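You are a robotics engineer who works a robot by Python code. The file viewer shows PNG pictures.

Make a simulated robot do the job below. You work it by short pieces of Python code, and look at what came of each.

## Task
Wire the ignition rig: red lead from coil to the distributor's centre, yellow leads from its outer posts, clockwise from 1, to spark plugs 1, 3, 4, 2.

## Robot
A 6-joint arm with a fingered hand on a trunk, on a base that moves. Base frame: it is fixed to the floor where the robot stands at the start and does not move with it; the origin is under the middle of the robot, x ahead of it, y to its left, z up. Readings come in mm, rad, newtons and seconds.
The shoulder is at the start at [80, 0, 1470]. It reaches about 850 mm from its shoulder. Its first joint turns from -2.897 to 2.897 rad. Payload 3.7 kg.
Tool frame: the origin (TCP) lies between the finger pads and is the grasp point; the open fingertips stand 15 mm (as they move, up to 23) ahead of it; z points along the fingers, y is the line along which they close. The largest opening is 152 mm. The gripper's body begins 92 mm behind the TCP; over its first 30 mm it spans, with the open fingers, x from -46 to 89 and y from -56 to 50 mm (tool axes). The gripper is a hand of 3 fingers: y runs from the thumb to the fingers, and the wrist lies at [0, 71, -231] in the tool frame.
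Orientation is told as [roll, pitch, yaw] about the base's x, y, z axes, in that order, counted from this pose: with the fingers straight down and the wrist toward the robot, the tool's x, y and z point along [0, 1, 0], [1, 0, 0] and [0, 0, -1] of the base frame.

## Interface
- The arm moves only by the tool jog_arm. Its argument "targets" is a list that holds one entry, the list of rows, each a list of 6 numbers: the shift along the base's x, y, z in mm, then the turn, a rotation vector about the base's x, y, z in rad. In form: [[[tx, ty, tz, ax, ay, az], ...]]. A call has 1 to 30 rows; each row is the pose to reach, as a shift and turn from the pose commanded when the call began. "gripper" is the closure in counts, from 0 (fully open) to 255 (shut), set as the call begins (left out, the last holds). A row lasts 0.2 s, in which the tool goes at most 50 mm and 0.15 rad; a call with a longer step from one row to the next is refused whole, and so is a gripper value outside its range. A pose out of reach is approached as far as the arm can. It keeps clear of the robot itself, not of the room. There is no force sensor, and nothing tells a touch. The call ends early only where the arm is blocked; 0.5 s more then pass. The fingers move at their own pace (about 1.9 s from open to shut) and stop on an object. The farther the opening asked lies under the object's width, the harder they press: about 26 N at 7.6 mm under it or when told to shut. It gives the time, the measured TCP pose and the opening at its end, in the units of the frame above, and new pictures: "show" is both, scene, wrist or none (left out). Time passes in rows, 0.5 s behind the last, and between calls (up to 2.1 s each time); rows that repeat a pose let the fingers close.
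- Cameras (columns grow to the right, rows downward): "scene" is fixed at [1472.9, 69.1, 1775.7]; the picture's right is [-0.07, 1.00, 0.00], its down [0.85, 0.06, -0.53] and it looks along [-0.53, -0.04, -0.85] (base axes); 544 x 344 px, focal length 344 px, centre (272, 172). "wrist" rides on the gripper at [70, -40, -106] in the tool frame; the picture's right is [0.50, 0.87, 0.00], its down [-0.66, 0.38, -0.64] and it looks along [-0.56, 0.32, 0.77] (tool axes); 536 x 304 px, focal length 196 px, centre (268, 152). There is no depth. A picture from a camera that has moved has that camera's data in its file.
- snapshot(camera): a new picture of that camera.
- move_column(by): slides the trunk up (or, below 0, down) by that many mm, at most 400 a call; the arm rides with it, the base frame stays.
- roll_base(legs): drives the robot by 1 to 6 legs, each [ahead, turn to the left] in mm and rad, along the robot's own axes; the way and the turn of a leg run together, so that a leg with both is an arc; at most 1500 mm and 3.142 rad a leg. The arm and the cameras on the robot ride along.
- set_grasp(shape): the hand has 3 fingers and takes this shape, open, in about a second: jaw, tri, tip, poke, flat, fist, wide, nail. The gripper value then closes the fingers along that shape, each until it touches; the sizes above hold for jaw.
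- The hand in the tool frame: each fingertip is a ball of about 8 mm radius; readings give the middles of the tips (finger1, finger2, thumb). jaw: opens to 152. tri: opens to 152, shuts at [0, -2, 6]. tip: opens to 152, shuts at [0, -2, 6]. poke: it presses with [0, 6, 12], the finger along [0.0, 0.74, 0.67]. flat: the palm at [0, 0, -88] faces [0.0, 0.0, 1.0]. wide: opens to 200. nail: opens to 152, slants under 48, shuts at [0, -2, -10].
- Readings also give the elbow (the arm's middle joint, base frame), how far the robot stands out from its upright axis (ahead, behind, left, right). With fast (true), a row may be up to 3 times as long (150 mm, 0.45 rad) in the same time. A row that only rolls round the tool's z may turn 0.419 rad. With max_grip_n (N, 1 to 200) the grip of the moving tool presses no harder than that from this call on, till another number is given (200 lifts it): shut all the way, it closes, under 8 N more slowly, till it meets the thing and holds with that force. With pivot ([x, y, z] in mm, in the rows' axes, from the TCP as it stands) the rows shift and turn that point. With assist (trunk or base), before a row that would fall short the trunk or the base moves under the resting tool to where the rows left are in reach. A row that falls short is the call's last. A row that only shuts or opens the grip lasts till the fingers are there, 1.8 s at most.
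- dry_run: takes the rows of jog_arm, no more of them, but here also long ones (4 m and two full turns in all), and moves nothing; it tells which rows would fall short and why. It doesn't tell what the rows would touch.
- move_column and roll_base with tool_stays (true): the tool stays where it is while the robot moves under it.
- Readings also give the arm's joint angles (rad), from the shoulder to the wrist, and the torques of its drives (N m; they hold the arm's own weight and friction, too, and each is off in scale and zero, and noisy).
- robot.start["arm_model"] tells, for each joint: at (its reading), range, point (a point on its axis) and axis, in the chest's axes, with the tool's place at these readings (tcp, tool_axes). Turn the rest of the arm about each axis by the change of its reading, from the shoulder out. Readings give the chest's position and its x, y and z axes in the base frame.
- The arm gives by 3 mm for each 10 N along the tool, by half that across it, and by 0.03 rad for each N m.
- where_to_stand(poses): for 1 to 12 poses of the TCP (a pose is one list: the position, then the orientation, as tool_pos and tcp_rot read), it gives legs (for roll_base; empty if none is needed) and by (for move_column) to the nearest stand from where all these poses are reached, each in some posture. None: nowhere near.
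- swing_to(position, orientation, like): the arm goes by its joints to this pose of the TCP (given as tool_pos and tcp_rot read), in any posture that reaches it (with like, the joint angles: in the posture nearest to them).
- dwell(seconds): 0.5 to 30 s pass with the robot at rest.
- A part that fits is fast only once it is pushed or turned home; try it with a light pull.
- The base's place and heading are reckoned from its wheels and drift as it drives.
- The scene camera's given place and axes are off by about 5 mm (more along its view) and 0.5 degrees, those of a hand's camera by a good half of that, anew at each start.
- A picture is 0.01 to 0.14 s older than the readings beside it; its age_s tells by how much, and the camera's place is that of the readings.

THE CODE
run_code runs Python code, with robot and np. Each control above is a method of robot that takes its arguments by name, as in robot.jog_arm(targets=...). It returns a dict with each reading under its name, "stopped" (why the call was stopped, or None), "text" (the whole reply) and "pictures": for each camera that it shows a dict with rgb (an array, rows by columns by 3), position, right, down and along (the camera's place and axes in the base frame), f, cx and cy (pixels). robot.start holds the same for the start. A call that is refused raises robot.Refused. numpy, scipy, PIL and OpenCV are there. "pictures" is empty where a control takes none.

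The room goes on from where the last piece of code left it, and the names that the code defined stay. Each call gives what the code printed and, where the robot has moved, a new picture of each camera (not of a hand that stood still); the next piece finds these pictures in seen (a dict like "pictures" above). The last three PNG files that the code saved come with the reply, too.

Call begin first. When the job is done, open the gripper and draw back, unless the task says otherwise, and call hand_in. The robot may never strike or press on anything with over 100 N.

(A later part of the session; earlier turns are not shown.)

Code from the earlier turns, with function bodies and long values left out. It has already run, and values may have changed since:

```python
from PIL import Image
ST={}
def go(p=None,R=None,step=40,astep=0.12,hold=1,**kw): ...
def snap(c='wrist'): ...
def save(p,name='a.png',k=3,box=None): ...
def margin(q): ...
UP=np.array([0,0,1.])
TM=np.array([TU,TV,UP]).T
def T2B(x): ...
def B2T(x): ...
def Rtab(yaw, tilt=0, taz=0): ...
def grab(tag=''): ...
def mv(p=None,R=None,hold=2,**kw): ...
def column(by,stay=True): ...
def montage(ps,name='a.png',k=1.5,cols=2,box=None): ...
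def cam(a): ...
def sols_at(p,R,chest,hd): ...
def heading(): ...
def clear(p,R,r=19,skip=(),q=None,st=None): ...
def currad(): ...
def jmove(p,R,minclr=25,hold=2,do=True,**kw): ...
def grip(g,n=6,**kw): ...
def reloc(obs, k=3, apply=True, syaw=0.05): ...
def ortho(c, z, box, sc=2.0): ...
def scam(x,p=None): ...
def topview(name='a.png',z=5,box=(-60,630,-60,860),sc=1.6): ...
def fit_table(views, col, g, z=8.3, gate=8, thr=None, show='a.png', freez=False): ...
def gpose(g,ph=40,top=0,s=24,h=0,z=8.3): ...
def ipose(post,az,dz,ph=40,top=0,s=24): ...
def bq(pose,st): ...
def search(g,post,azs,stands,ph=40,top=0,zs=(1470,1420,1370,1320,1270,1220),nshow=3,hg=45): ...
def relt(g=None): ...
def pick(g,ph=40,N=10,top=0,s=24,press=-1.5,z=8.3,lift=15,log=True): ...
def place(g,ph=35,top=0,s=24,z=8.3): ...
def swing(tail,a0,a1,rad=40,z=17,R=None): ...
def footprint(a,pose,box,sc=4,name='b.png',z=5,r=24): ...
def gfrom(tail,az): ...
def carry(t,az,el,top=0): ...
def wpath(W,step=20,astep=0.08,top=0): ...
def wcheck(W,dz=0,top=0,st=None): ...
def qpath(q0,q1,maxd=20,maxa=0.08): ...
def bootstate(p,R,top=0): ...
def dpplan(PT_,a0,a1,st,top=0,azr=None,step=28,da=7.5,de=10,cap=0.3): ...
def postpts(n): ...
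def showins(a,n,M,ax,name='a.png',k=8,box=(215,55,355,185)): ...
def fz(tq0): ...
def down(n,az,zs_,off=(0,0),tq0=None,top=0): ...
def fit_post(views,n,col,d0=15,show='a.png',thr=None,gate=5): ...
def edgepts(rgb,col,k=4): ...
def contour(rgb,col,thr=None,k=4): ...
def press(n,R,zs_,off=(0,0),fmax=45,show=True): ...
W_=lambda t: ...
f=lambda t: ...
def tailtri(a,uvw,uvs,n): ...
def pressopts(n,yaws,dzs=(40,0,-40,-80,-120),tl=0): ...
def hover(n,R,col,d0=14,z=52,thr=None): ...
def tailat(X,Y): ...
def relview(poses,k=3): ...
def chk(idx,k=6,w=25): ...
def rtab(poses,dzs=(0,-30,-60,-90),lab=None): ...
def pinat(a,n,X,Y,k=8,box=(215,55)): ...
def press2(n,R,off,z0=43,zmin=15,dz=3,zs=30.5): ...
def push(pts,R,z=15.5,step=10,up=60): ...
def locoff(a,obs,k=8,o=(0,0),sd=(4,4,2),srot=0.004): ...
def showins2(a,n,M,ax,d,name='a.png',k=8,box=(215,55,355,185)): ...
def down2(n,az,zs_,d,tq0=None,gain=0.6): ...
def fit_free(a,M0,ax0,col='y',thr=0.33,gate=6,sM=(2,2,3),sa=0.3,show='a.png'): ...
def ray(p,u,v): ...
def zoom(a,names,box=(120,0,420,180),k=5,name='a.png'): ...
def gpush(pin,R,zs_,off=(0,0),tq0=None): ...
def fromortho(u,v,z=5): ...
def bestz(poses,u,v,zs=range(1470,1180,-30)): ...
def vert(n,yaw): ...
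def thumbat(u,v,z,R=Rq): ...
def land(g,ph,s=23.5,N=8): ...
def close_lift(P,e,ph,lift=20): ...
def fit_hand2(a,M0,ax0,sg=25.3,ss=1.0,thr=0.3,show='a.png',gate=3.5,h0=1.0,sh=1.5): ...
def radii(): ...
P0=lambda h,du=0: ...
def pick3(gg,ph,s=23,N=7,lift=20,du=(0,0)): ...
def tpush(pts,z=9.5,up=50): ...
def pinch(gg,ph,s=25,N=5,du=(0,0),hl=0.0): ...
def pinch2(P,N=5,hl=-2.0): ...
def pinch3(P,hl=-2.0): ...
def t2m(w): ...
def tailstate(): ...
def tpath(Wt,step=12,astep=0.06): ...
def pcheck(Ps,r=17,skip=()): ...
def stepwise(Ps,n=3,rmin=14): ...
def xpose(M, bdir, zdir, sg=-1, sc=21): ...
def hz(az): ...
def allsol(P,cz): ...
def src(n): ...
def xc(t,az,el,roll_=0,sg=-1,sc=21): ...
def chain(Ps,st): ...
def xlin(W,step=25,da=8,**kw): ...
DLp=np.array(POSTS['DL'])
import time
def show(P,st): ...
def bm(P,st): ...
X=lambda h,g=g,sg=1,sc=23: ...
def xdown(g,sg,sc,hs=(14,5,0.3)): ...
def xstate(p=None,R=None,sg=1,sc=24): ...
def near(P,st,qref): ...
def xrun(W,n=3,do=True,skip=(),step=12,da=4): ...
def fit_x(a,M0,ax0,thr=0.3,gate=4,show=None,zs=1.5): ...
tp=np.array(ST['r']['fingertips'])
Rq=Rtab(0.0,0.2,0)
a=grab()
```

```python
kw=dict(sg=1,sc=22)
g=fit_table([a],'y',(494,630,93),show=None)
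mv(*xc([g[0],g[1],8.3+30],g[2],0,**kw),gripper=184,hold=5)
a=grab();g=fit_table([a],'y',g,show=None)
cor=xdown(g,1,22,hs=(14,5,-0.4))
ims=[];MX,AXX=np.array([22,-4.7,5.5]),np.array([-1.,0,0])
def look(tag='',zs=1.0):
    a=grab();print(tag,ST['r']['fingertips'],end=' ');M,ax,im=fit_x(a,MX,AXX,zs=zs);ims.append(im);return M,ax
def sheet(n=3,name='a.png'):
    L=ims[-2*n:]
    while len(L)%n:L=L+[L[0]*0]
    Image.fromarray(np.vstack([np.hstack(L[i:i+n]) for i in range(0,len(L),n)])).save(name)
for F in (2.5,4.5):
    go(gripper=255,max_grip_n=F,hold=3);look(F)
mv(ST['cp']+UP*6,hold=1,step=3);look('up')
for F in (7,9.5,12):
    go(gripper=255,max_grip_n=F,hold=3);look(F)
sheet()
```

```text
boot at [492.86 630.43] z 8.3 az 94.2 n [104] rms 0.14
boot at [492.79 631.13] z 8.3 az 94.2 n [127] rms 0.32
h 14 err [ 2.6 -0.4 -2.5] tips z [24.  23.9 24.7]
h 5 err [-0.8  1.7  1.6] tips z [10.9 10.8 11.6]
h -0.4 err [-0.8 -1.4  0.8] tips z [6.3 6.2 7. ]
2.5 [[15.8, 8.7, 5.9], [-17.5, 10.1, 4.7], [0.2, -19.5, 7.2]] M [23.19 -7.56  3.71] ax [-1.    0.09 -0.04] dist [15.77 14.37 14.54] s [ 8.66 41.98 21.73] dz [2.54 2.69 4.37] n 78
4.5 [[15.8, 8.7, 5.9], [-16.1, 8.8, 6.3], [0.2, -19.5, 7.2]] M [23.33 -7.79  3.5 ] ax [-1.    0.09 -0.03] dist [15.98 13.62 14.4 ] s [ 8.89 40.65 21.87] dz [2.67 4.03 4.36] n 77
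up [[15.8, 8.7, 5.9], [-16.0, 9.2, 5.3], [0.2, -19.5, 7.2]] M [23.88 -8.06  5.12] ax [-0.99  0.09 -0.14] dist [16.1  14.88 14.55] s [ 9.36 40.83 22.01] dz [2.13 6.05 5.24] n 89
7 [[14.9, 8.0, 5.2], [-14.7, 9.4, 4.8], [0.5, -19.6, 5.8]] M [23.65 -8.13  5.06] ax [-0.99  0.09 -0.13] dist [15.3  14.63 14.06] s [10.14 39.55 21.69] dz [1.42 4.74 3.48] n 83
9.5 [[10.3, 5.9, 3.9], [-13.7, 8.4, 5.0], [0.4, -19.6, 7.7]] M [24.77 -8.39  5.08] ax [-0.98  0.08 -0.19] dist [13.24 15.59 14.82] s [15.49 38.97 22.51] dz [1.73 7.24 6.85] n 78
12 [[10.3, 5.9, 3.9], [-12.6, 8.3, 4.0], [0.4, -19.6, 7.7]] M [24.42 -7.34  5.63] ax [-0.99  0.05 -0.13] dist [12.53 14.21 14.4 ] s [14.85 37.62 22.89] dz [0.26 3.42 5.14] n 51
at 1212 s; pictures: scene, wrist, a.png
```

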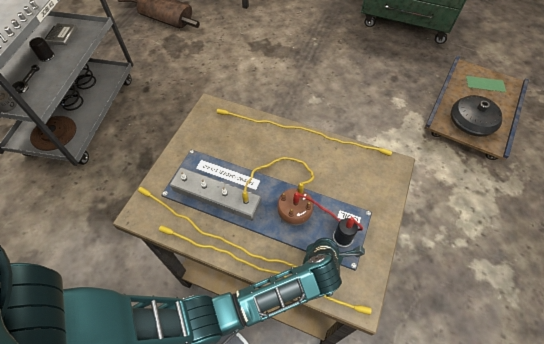

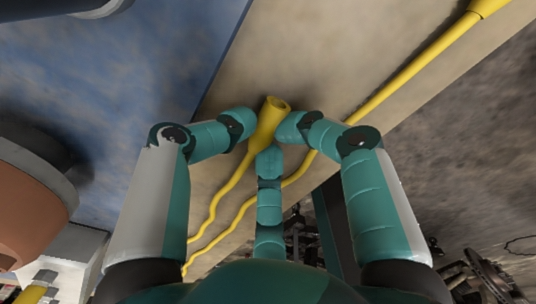

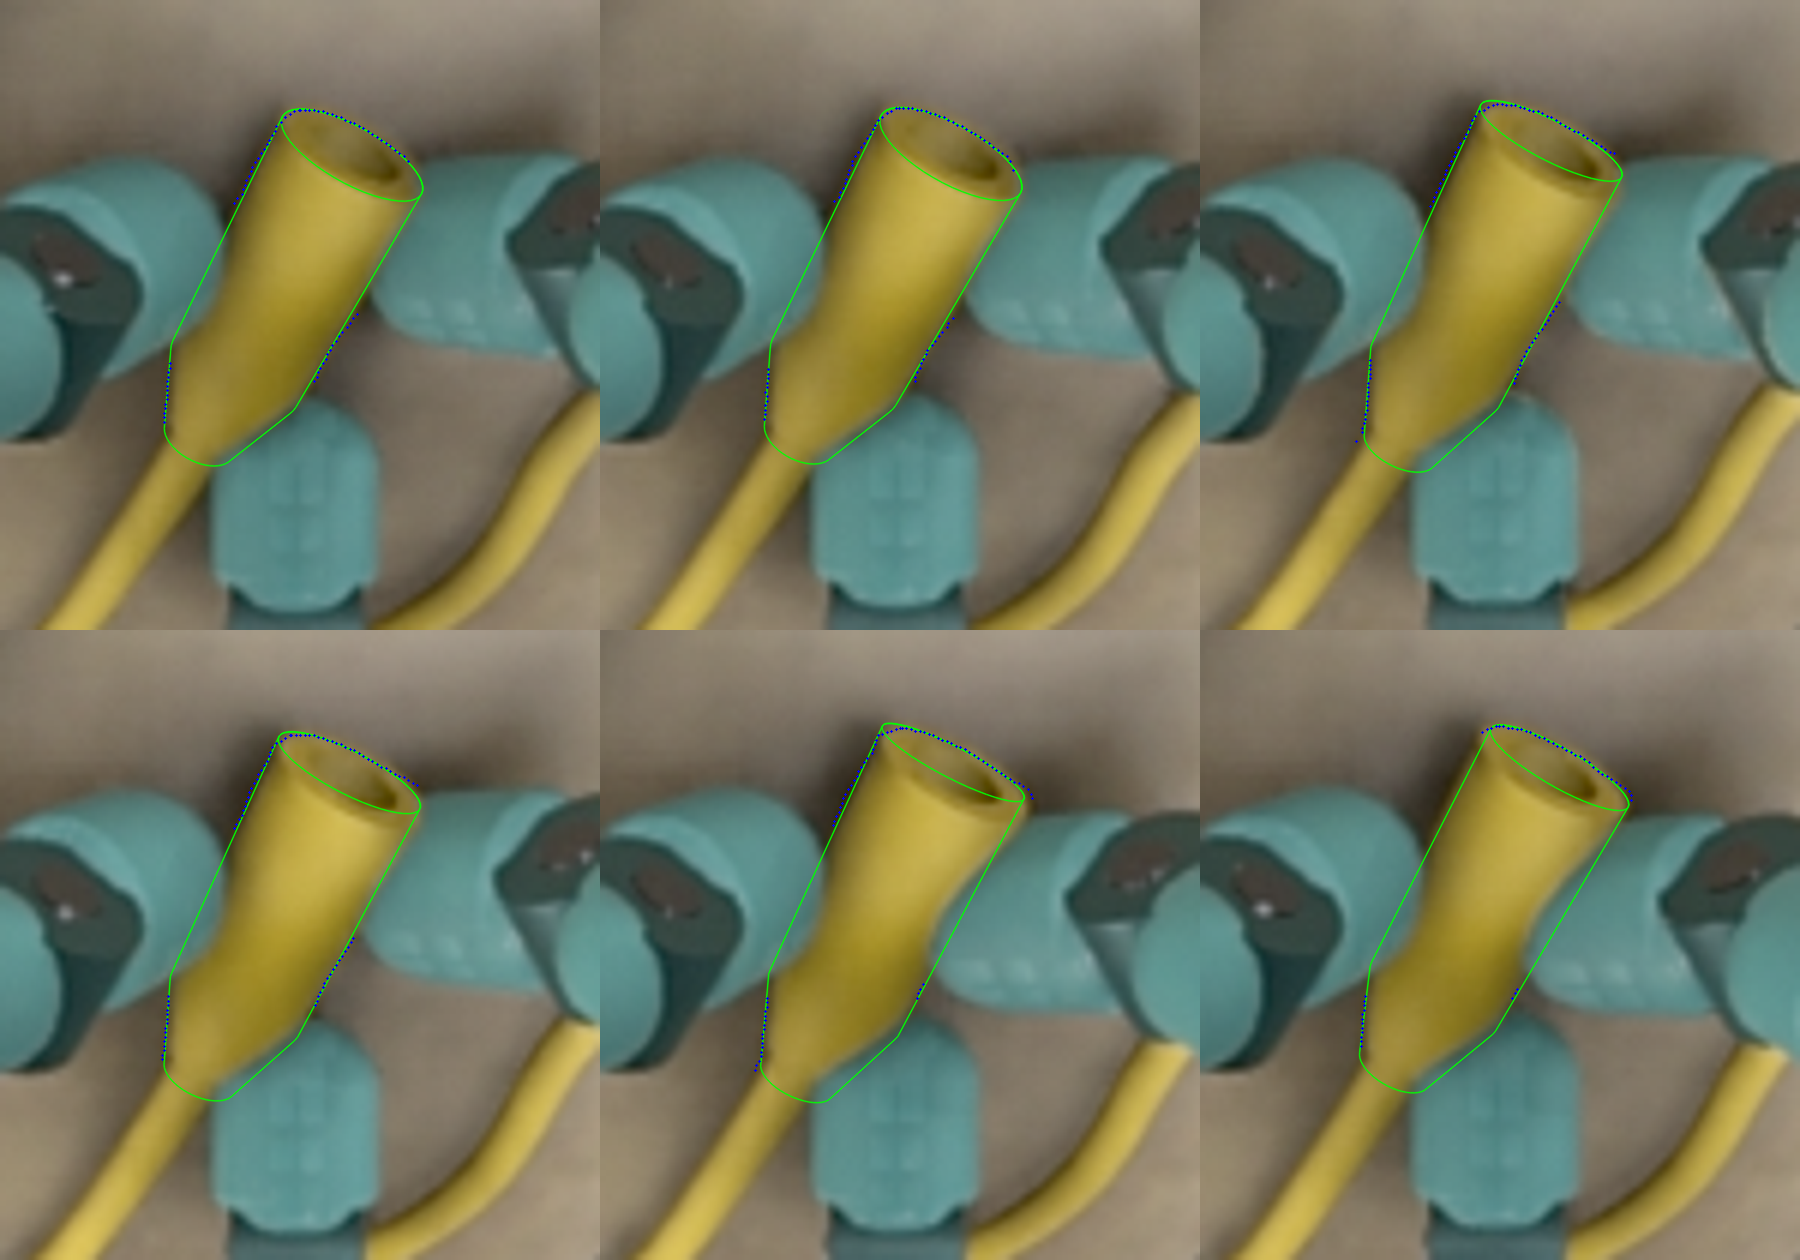

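```python
s0=xstate(**kw);print(s0)
L=xrun([[492,680,22,92,3]],n=5,step=10);look('pulled')
def xdp(PT_,a0,a1,st,q0,AZ,EL,RL=(0,),step=25,cap=0.3,elmin=None):
    PT_=np.array(PT_,float);pos=[PT_[0]]
    for a_,b_ in zip(PT_,PT_[1:]):
        n=int(np.ceil(np.linalg.norm(b_-a_)/step));pos+=[a_+(b_-a_)*k/n for k in range(1,n+1)]
    cur={tuple(a0):(0,q0,[])}
    for i in range(1,len(pos)):
        cand=[tuple(a1)] if i==len(pos)-1 else [(a,e,r) for a in AZ for e in EL for r in RL]
        nx={}
        for c in cand:
            prev=[(k,v) for k,v in cur.items() if abs(k[0]-c[0])<=16 and -6<=c[1]-k[1]<=21 and abs(k[2]-c[2])<=16]
            if not prev:continue
            P=xc(pos[i],*c,**kw)
            for q in sols_at(*P,*st):
                m=min(margin(q),abs(q[5])-0.15)
                if m<0.06 or abs(q[0])>2:continue
                for k,v in prev:
                    dq=np.abs(q-v[1]).max()
                    if dq>0.7:continue
                    cost=v[0]+(max(cap-m,0)/cap)**2*20+dq*dq*3+0.002*((k[0]-c[0])**2+(k[1]-c[1])**2+(k[2]-c[2])**2)+0.0005*c[2]**2
                    if c not in nx or cost<nx[c][0]:nx[c]=(cost,q,v[2]+[(*pos[i],*c,m)])
        cur=nx
        if not cur:print('stuck at',i,pos[i]);return None
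    v=cur[tuple(a1)];W=np.array(v[2]);print('cost %.1f min margin %.2f'%(v[0],W[:,6].min()));print(W.round(2).tolist());return W[:,:6]
topview('b.png',box=(330,630,-60,800),sc=1.8)
s0=xstate(**kw);t0=time.time()
for cz in (1404,1430,1455):
    print(cz);st=(np.r_[ST['chest'][:2],cz],heading())
    q0=near(xc(s0[:3],*s0[3:],**kw),st,ST['q'])[1]
    xdp([s0[:3],[485,630,70],[450,580,135],[400,545,148],DLp+[4,3,35]],(*s0[3:],0),(34,87,0),st,q0,np.arange(30,101,8),np.arange(0,91,10),(-15,0,15))
print(time.time()-t0)
```

```text
[494.04 632.01  13.26  94.22  -0.  ]
ok; min margin 0.78 end [ 0.9   0.44  0.    1.15  0.61 -1.23  2.12]
clear (5.6, 'table')
[492. 680.  22.  92.   3.] [11.9 15.1 19.6] [3.9 4.  7.7]
pulled [[10.3, 5.9, 3.9], [-12.6, 8.3, 4.0], [0.4, -19.6, 7.7]] M [24.08 -5.89  5.54] ax [-1.   -0.07  0.03] dist [12.88 16.91 12.11] s [12.87 35.54 24.64] dz [-2.04 -2.64  1.4 ] n 48
1404
cost 12.1 min margin 0.12
[[489.67, 663.33, 38.0, 86.0, 10.0, 0.0, 0.7], [487.33, 646.67, 54.0, 86.0, 20.0, 0.0, 0.61], [485.0, 630.0, 70.0, 86.0, 30.0, 0.0, 0.53], [476.25, 617.5, 86.25, 86.0, 30.0, 0.0, 0.49], [467.5, 605.0, 102.5, 78.0, 40.0, 0.0, 0.36], [458.75, 592.5, 118.75, 78.0, 50.0, 0.0, 0.35], [450.0, 580.0, 135.0, 78.0, 60.0, 0.0, 0.38], [433.33, 568.33, 139.33, 70.0, 70.0, 0.0, 0.33], [416.67, 556.67, 143.67, 62.0, 80.0, 0.0, 0.31], [400.0, 545.0, 148.0, 54.0, 90.0, 0.0, 0.32], [378.55, 537.1, 145.0, 46.0, 90.0, 0.0, 0.23], [357.1, 529.2, 142.0, 34.0, 87.0, 0.0, 0.12]]
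1430
cost 3.6 min margin 0.29
[[489.67, 663.33, 38.0, 86.0, 10.0, 0.0, 0.77], [487.33, 646.67, 54.0, 86.0, 20.0, 0.0, 0.69], [485.0, 630.0, 70.0, 86.0, 30.0, 0.0, 0.6], [476.25, 617.5, 86.25, 78.0, 40.0, 0.0, 0.55], [467.5, 605.0, 102.5, 70.0, 50.0, 0.0, 0.42], [458.75, 592.5, 118.75, 62.0, 60.0, 0.0, 0.29], [450.0, 580.0, 135.0, 62.0, 70.0, 0.0, 0.34], [433.33, 568.33, 139.33, 54.0, 80.0, 0.0, 0.34], [416.67, 556.67, 143.67, 46.0, 90.0, 0.0, 0.39], [400.0, 545.0, 148.0, 46.0, 90.0, 0.0, 0.36], [378.55, 537.1, 145.0, 38.0, 90.0, 0.0, 0.33], [357.1, 529.2, 142.0, 34.0, 87.0, 0.0, 0.3]]
1455
cost 3.5 min margin 0.29
[[489.67, 663.33, 38.0, 86.0, 10.0, 0.0, 0.84], [487.33, 646.67, 54.0, 86.0, 20.0, 0.0, 0.77], [485.0, 630.0, 70.0, 86.0, 30.0, 0.0, 0.66], [476.25, 617.5, 86.25, 78.0, 40.0, 0.0, 0.59], [467.5, 605.0, 102.5, 70.0, 50.0, 0.0, 0.55], [458.75, 592.5, 118.75, 62.0, 60.0, 0.0, 0.43], [450.0, 580.0, 135.0, 54.0, 70.0, 0.0, 0.33], [433.33, 568.33, 139.33, 46.0, 80.0, 0.0, 0.36], [416.67, 556.67, 143.67, 46.0, 80.0, 0.0, 0.32], [400.0, 545.0, 148.0, 46.0, 80.0, 0.0, 0.29], [378.55, 537.1, 145.0, 46.0, 80.0, 0.0, 0.34], [357.1, 529.2, 142.0, 34.0, 87.0, 0.0, 0.49]]
3.79636549949646
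at 1213 s; pictures: scene, wrist, b.png
```

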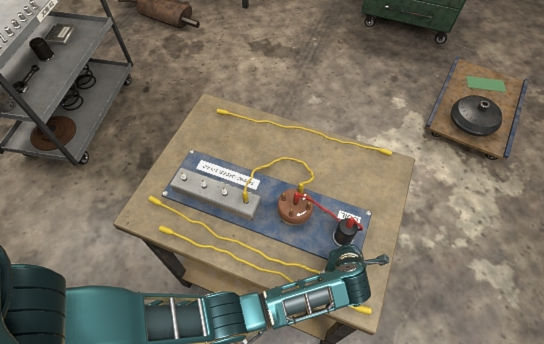

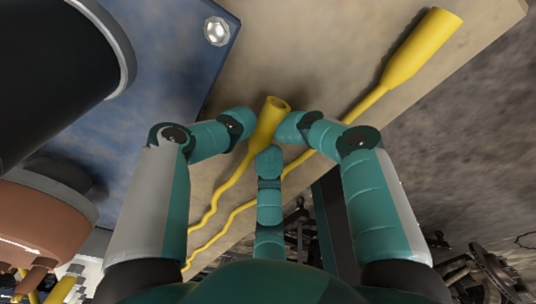

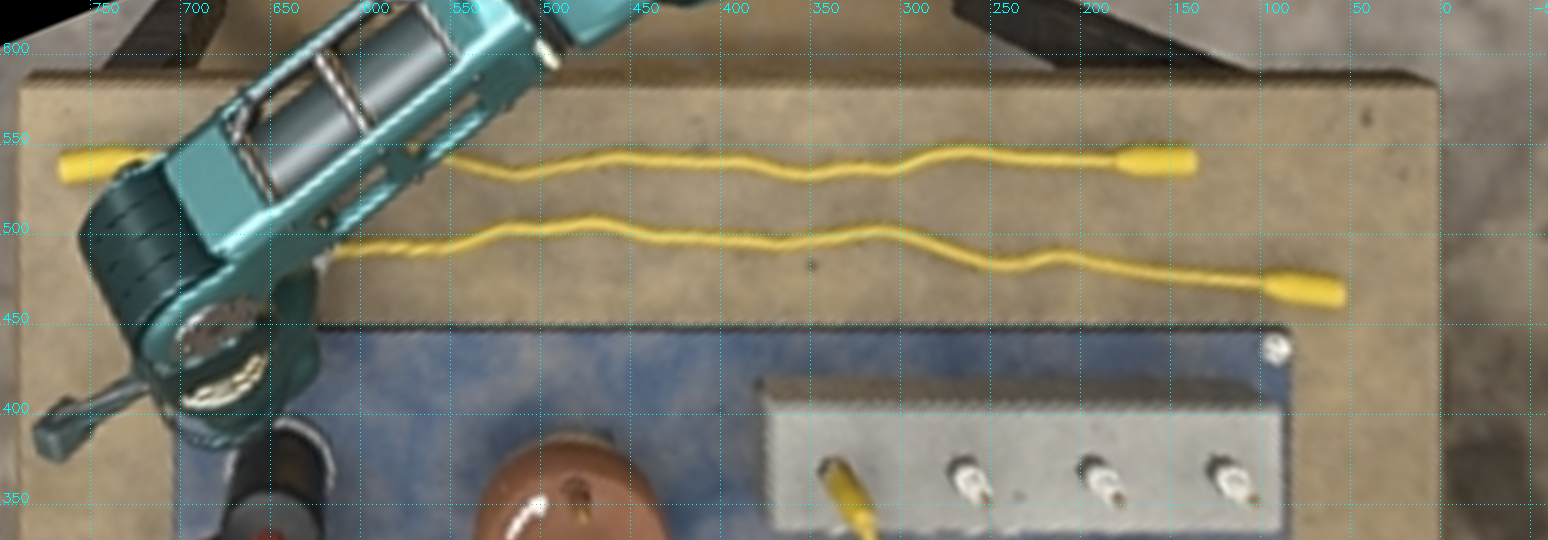

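```python
column(1432-ST['chest'][2]);print(ST['chest'],radii())
L=xrun([[489,663,38,87,15],[486,640,55,85,35],[482,620,75,78,50],[475,605,100,70,58]],n=4)
montage(L[-6:],'a.png',3.5,3,(190,70,340,230))
```

```text
[1476.4 -219.3 1432.8] [12.  15.1 19.6]
no IK at 9 [1186.64  214.82  894.02]
Traceback (most recent call last):
  File "code232", line 3, in <module>
    montage(L[-6:],'a.png',3.5,3,(190,70,340,230))
            ~^^^^^
TypeError: 'NoneType' object is not subscriptable
at 1214 s; pictures: scene, wrist
```

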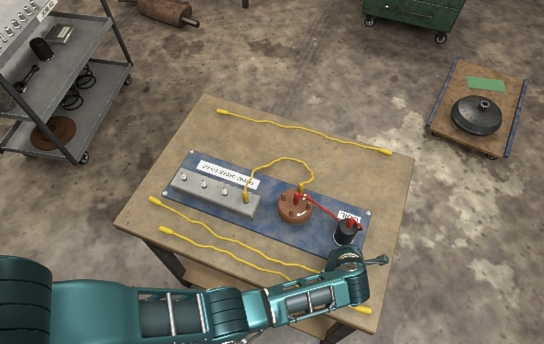

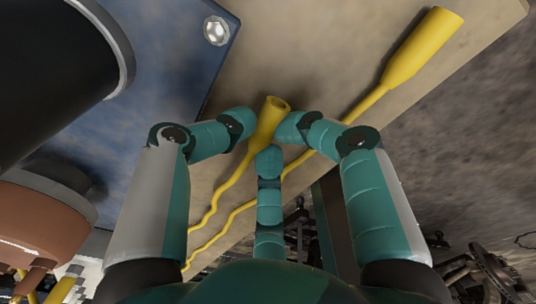

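```python
L=xrun([[489.7,663,38,87,10],[485,630,70,84,30],[476,617,86,77,40],[468,605,102,70,50],[462,594,116,63,60]],n=4)
montage(L[-6:],'a.png',3.5,3,(190,70,340,230))
```

```text
ok; min margin 0.34 end [ 1.06  0.56  0.    0.81  1.21 -1.33  2.66]
clear (17.8, 'table')
[489. 658.  43.  86.  13.] [12.  15.1 19.6] [4.3 5.7 7.7]
[486. 636.  65.  84.  27.] [11.8 14.8 19.6] [2.8 3.7 7.7]
[478. 620.  82.  79.  38.] [11.8 16.  19.6] [2.8 3.9 7.7]
[470. 608.  98.  72.  48.] [11.8 14.8 19.6] [2.8 4.4 7.7]
[464. 597. 112.  65.  58.] [11.8 14.8 19.6] [2.8 4.4 7.7]
[462. 594. 116.  63.  60.] [11.8 15.6 19.6] [2.8 4.9 7.7]
at 1223 s; pictures: scene, wrist, a.png
```

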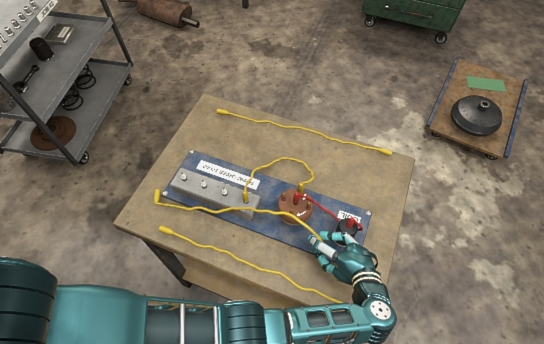

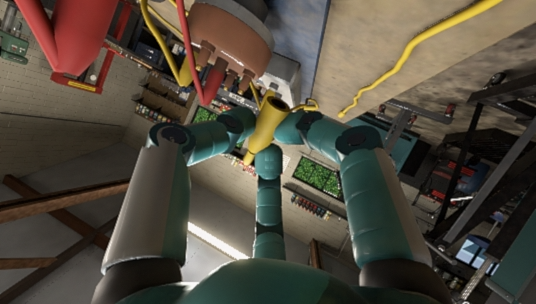

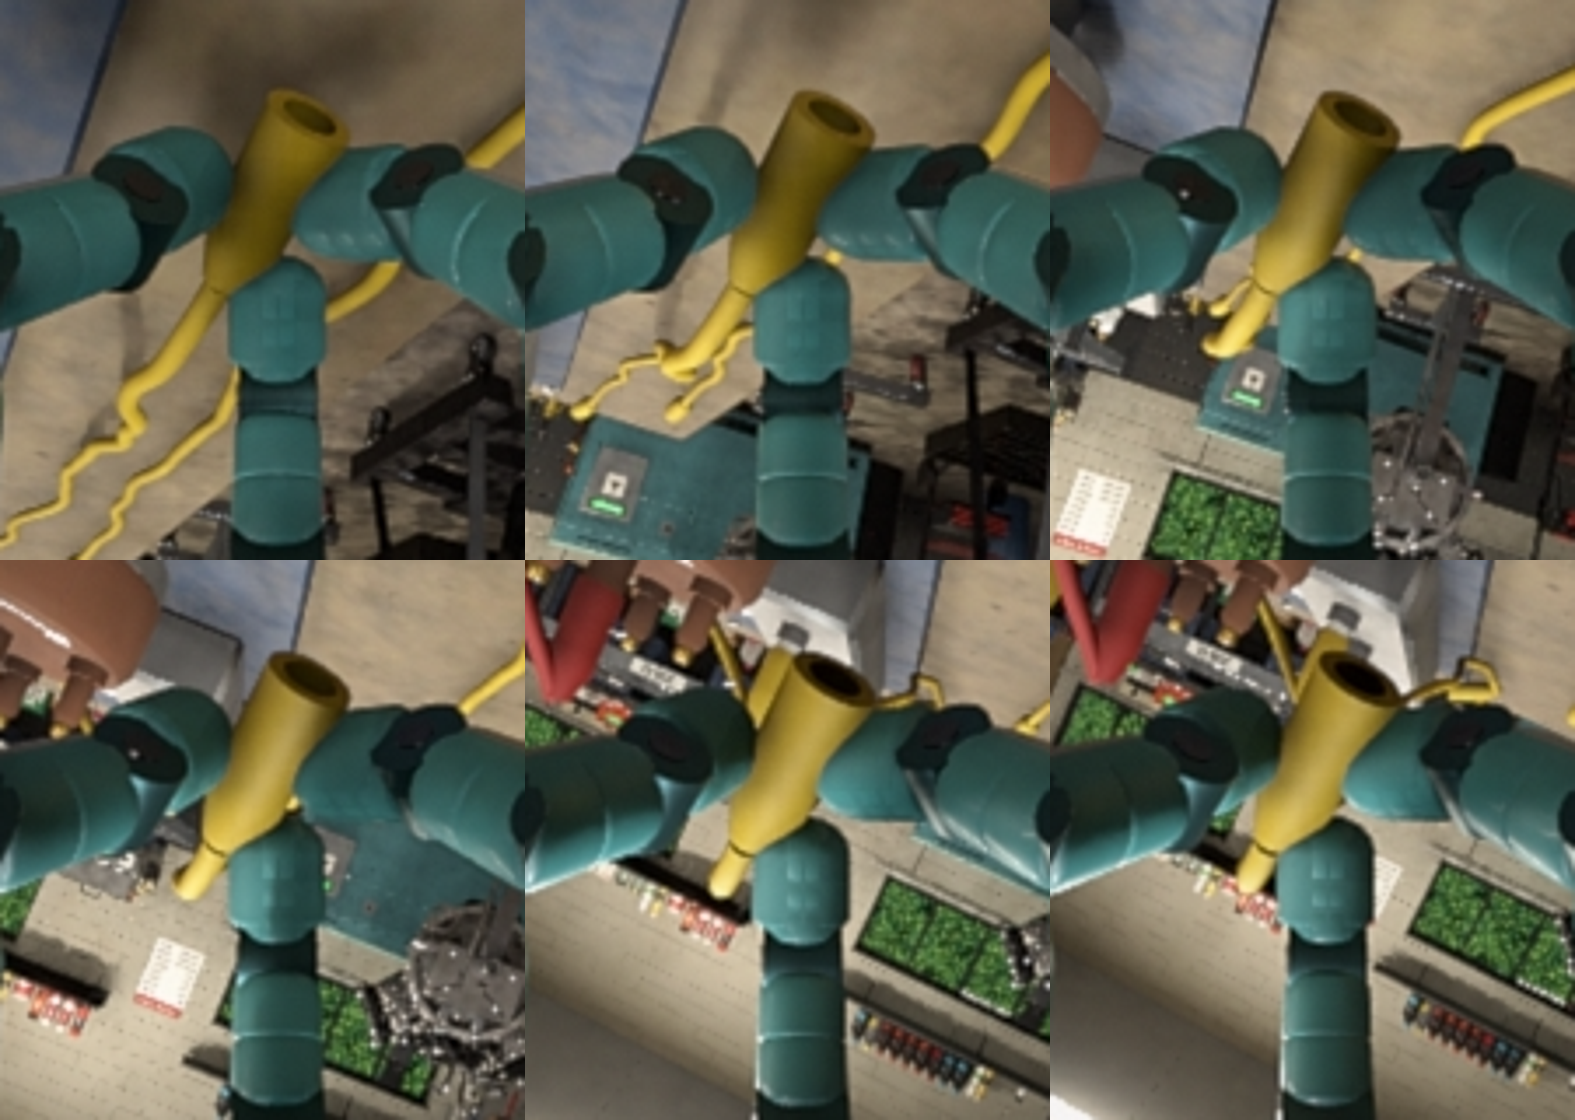

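```python
save(snap('scene'),'a.png',6,(120,150,400,320));topview('b.png',box=(230,630,-60,800),sc=1.8);save(snap('wrist'),'c.png',4,(130,0,430,200))
```

```text
at 1224 s; pictures: a.png, b.png, c.png
```

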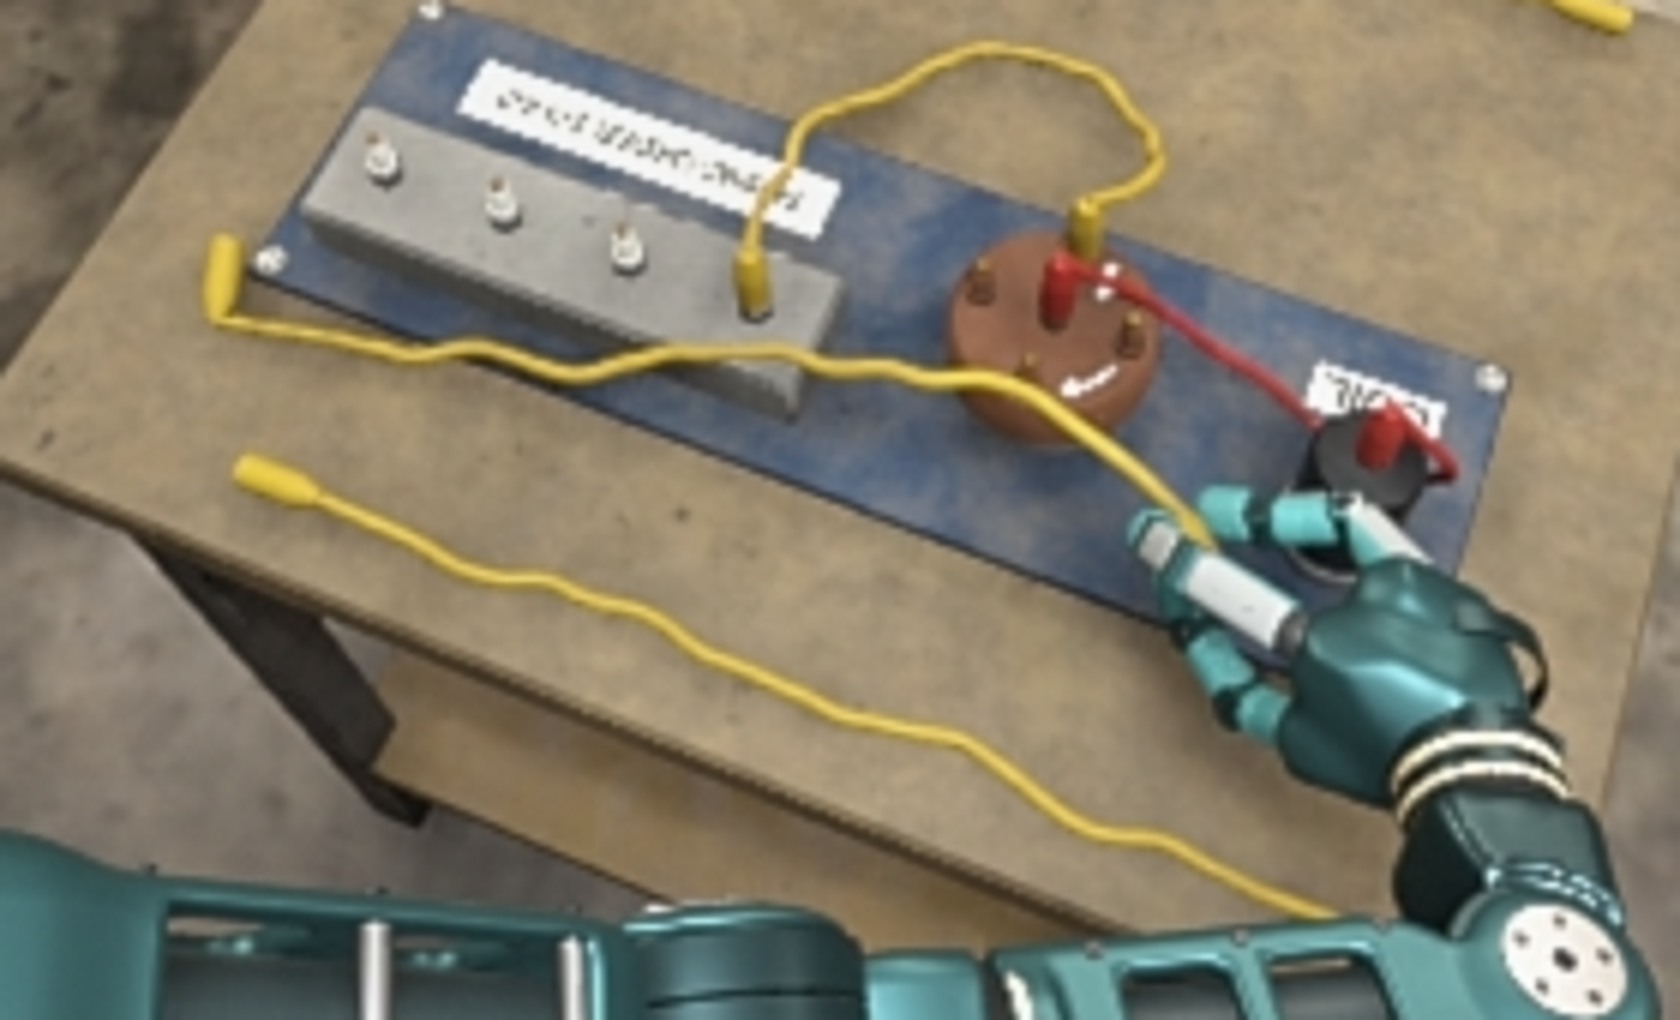

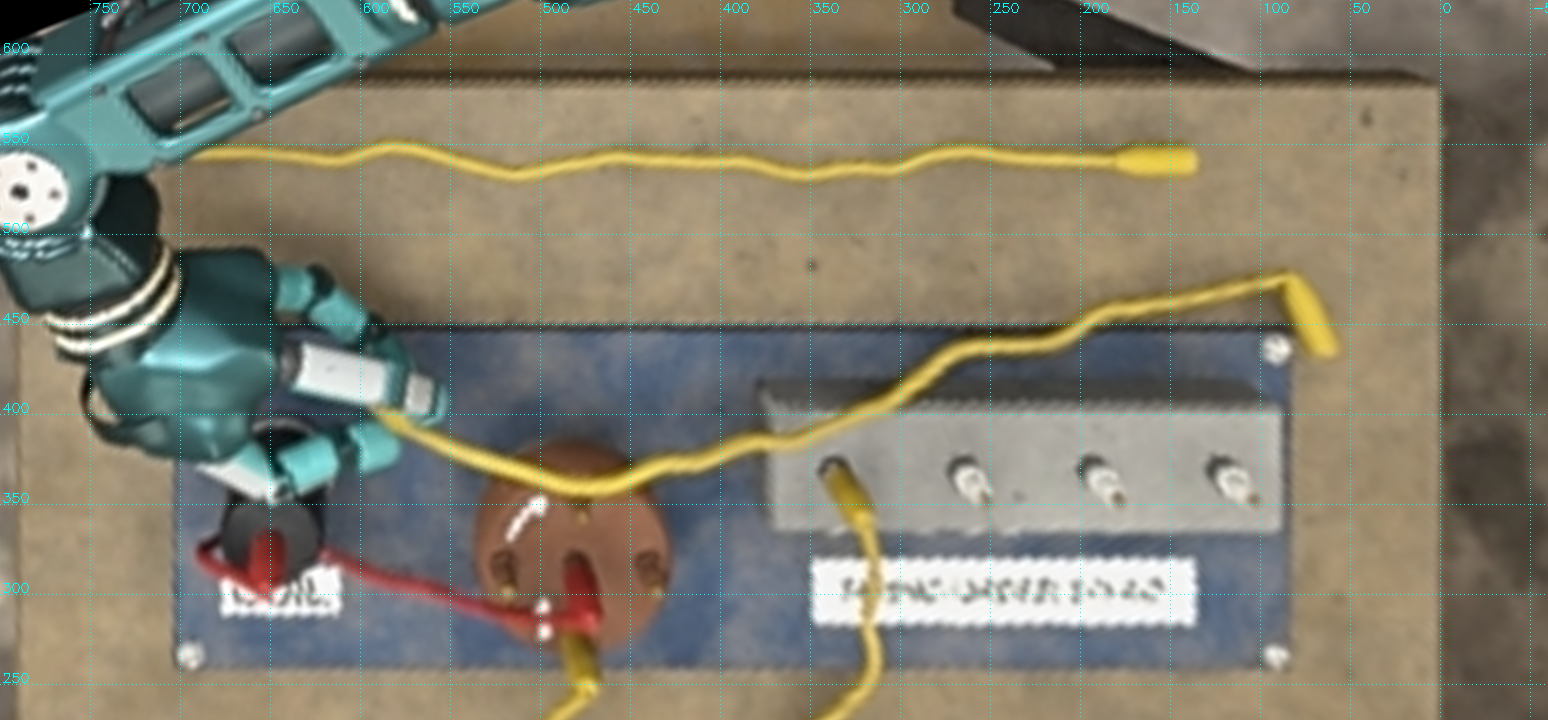

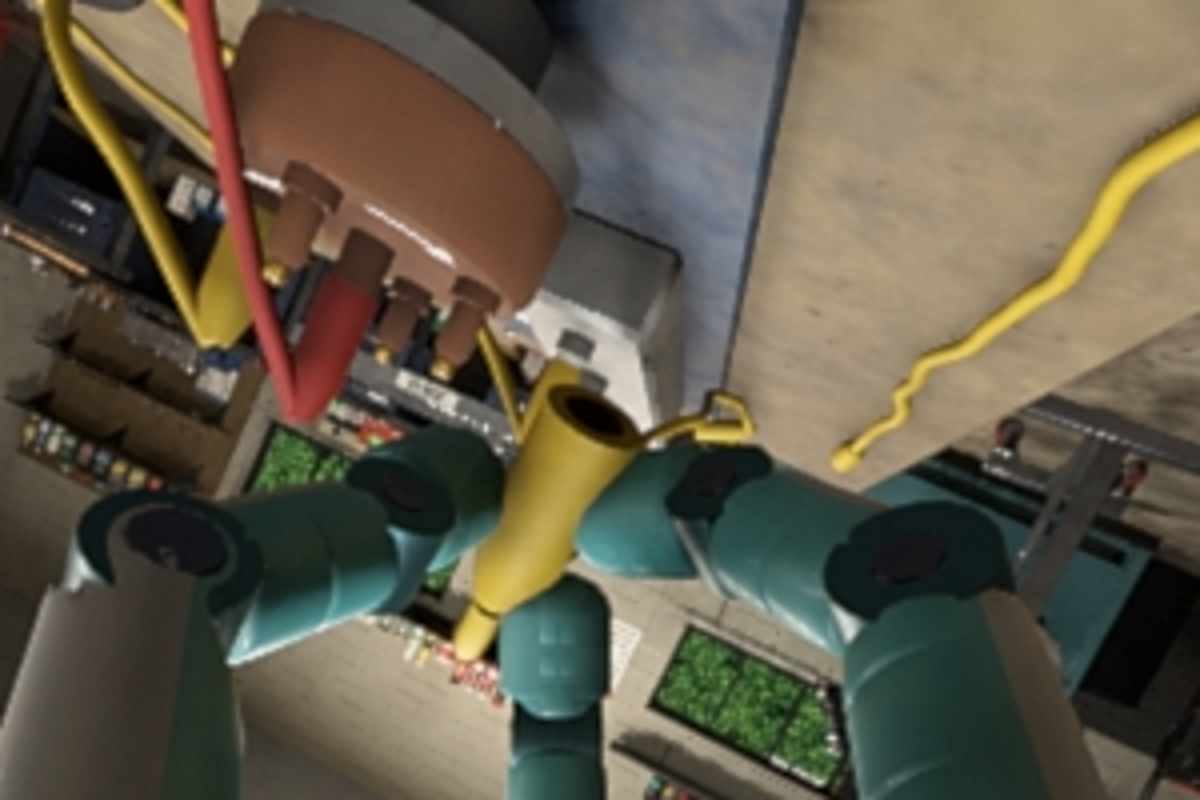

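```python
L=xrun([[450,580,135,60,68],[433,568,140,53,78],[416,557,144,47,85],[400,545,146,43,87],[378,537,145,38,87],[*(DLp+[4,3,33]),34,87]],n=4)
montage(L[-6:],'a.png',3.5,3,(190,40,340,200));save(snap('scene'),'b.png',6,(120,150,400,320));print(ST['q'],ST['chest'])
```

```text
ok; min margin 0.27 end [ 0.83  0.28  0.    0.96  1.87 -0.77  2.66]
clear (13.2, 'DC')
[446. 577. 136.  58.  70.] [11.8 15.1 19.6] [2.8 4.2 7.7]
[427. 564. 141.  51.  80.] [11.8 15.1 19.6] [2.8 4.2 7.7]
[400. 545. 146.  43.  87.] [11.8 14.6 19.6] [2.8 4.6 7.7]
[357. 529. 140.  34.  87.] [12.  14.6 19.6] [3.5 4.6 7.7]
[ 0.83  0.29  0.    0.96  1.87 -0.77  2.67] [1476.6 -219.2 1432.8]
at 1231 s; pictures: scene, wrist, a.png, b.png
```

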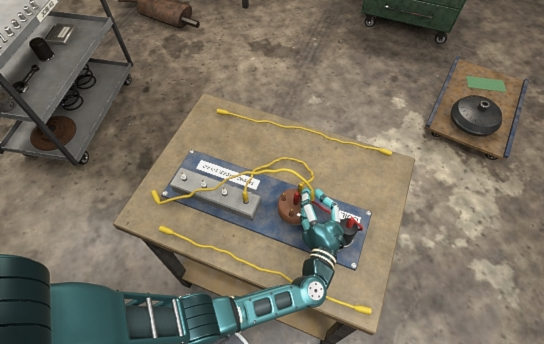

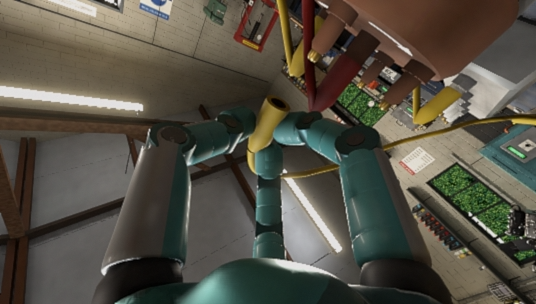

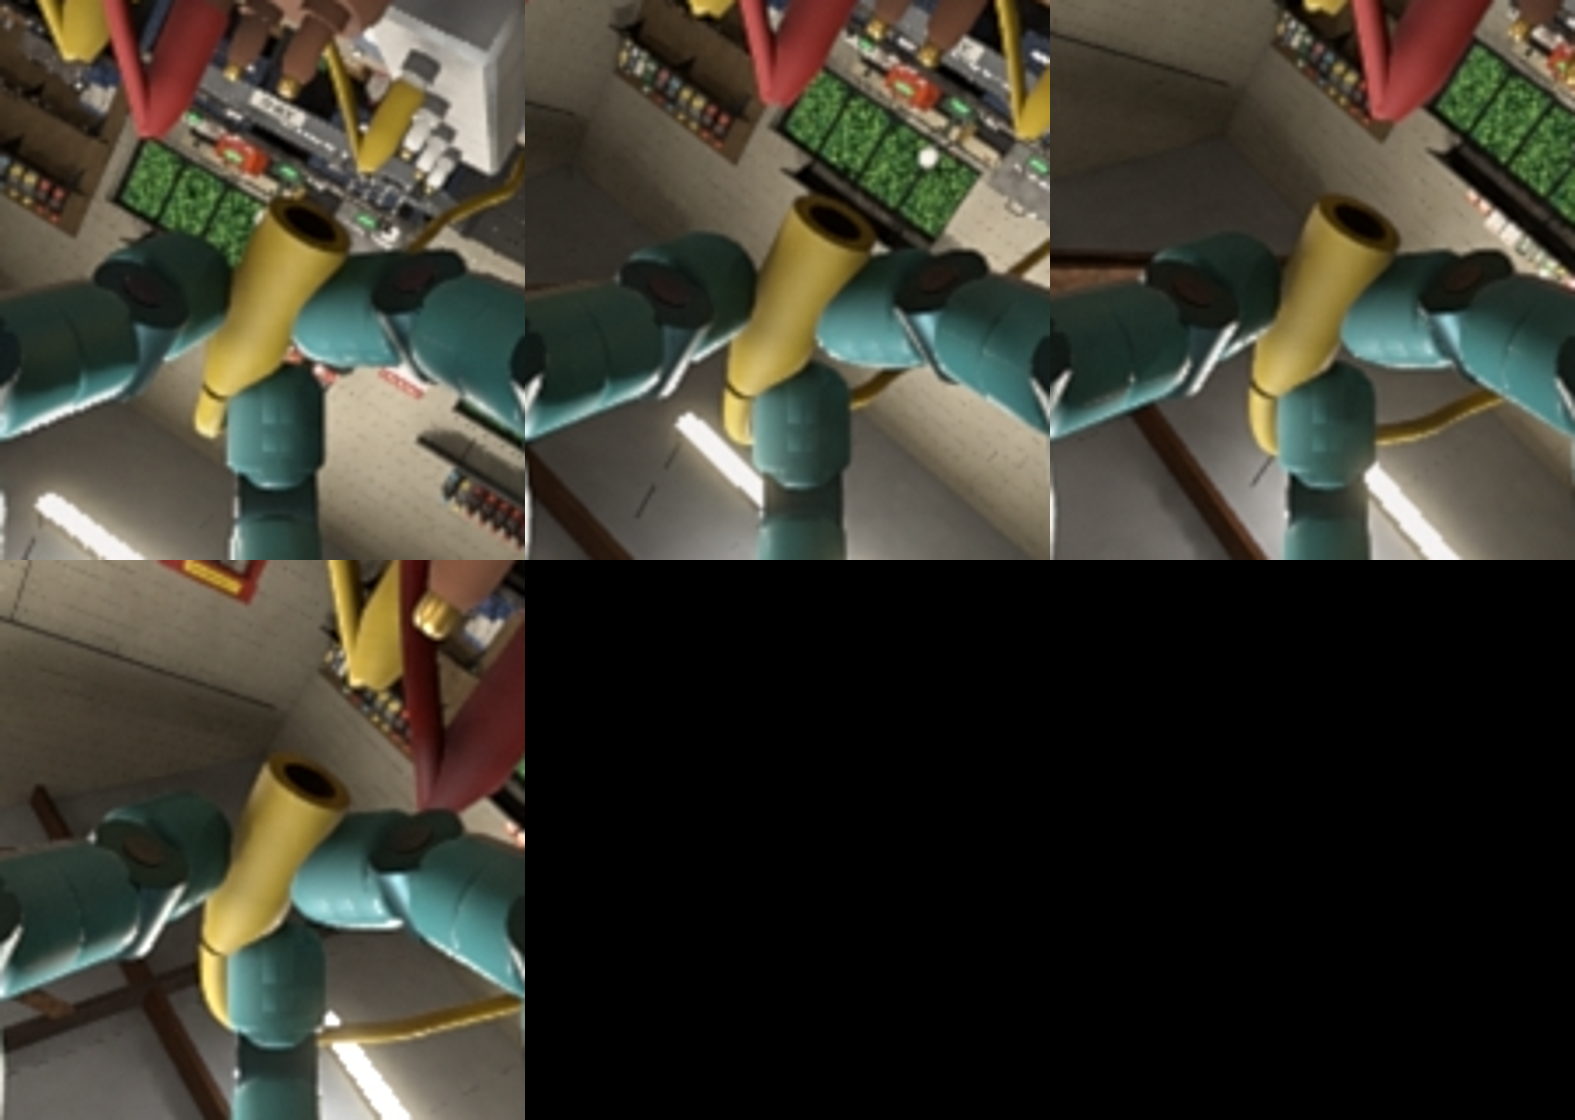

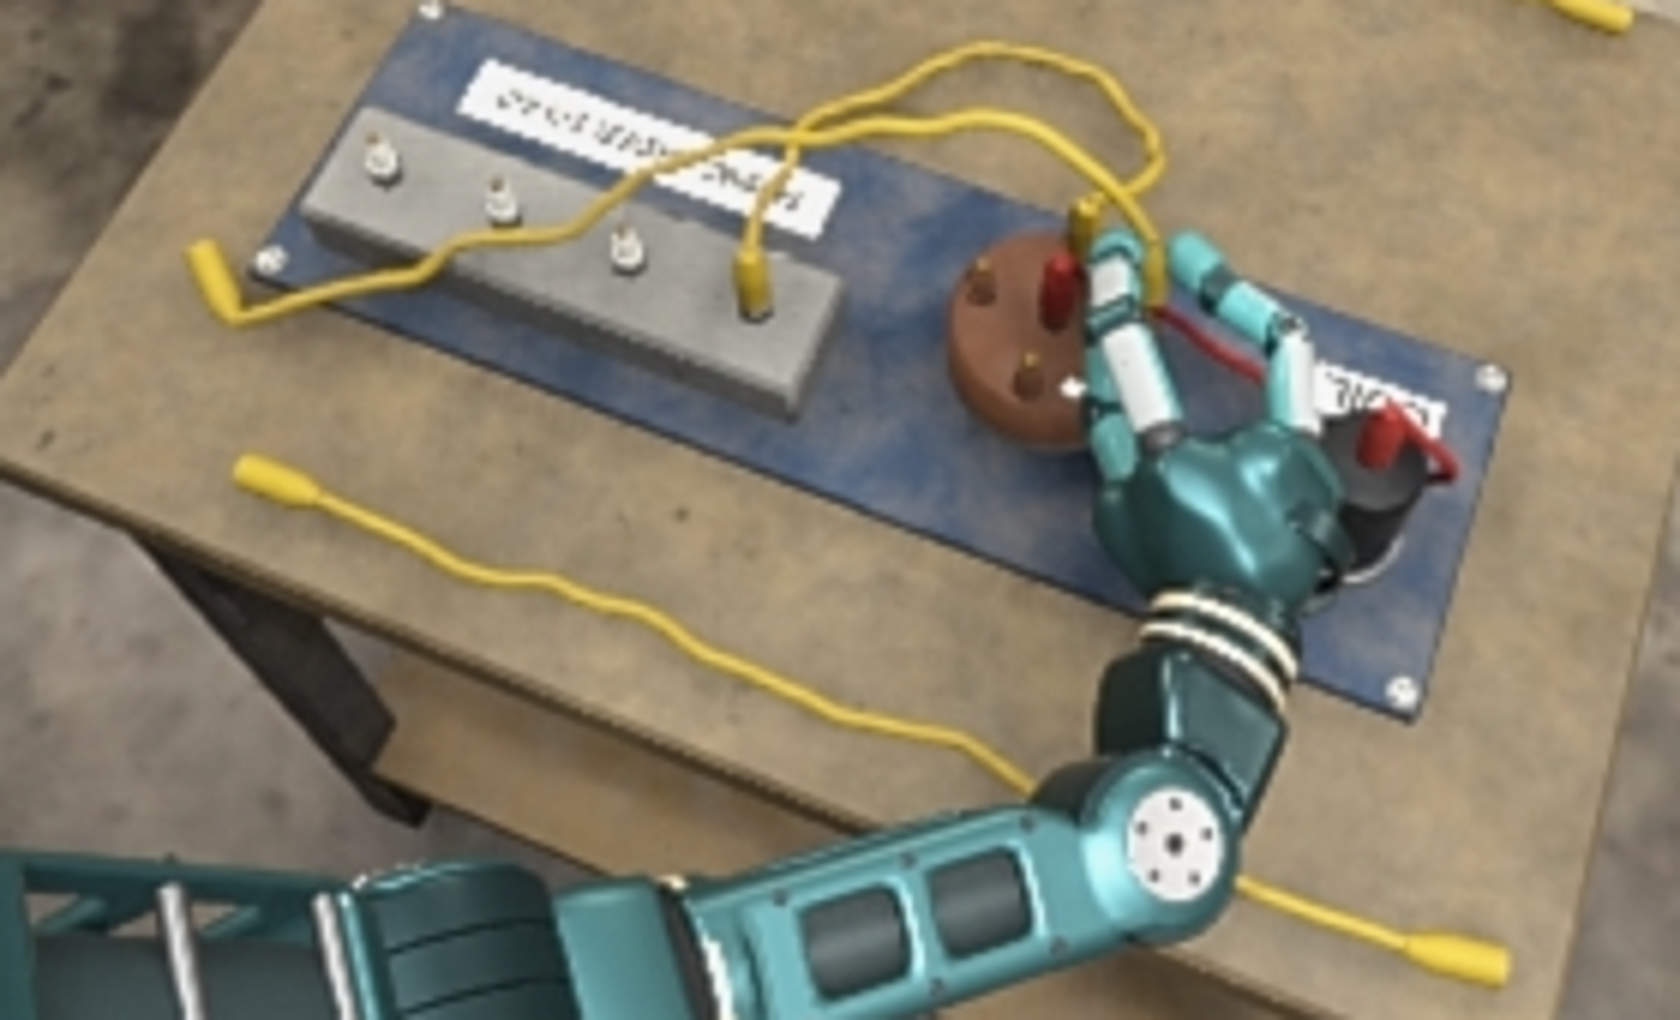

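```python
L=xrun([[*(DLp+[2,1.5,17]),35,87]],n=9,step=5);go(hold=2)
a=grab();zoom(a,['DL','DF','DR'],box=(250,20,430,130),k=9)
M,ax,im=fit_x(a,np.array([24,-6.5,5.7]),np.array([-1.,0.05,0]),zs=1.0,show='b.png',thr=0.35);print(ST['q'],(ST['p']-ST['cp'])@TM)
```

```text
ok; min margin 0.37 end [ 0.83  0.34  0.    0.8   1.96 -0.81  2.53]
clear (10.8, 'DC')
[355. 528. 124.  35.  87.] [12.  15.1 19.6] [3.5 5.3 7.7]
DL [455. 573.]
DF [1054.  971.]
DR [893. 742.]
M [19.82 -4.79  8.74] ax [-0.97  0.08  0.25] dist [13.17 15.89 17.25] s [ 9.01 31.54 17.32] dz [ -8.15 -12.68  -5.29] n 72
[ 0.83  0.34  0.    0.8   1.96 -0.81  2.54] [-1.33  1.88  0.55]
at 1235 s; pictures: scene, wrist, a.png, b.png
```

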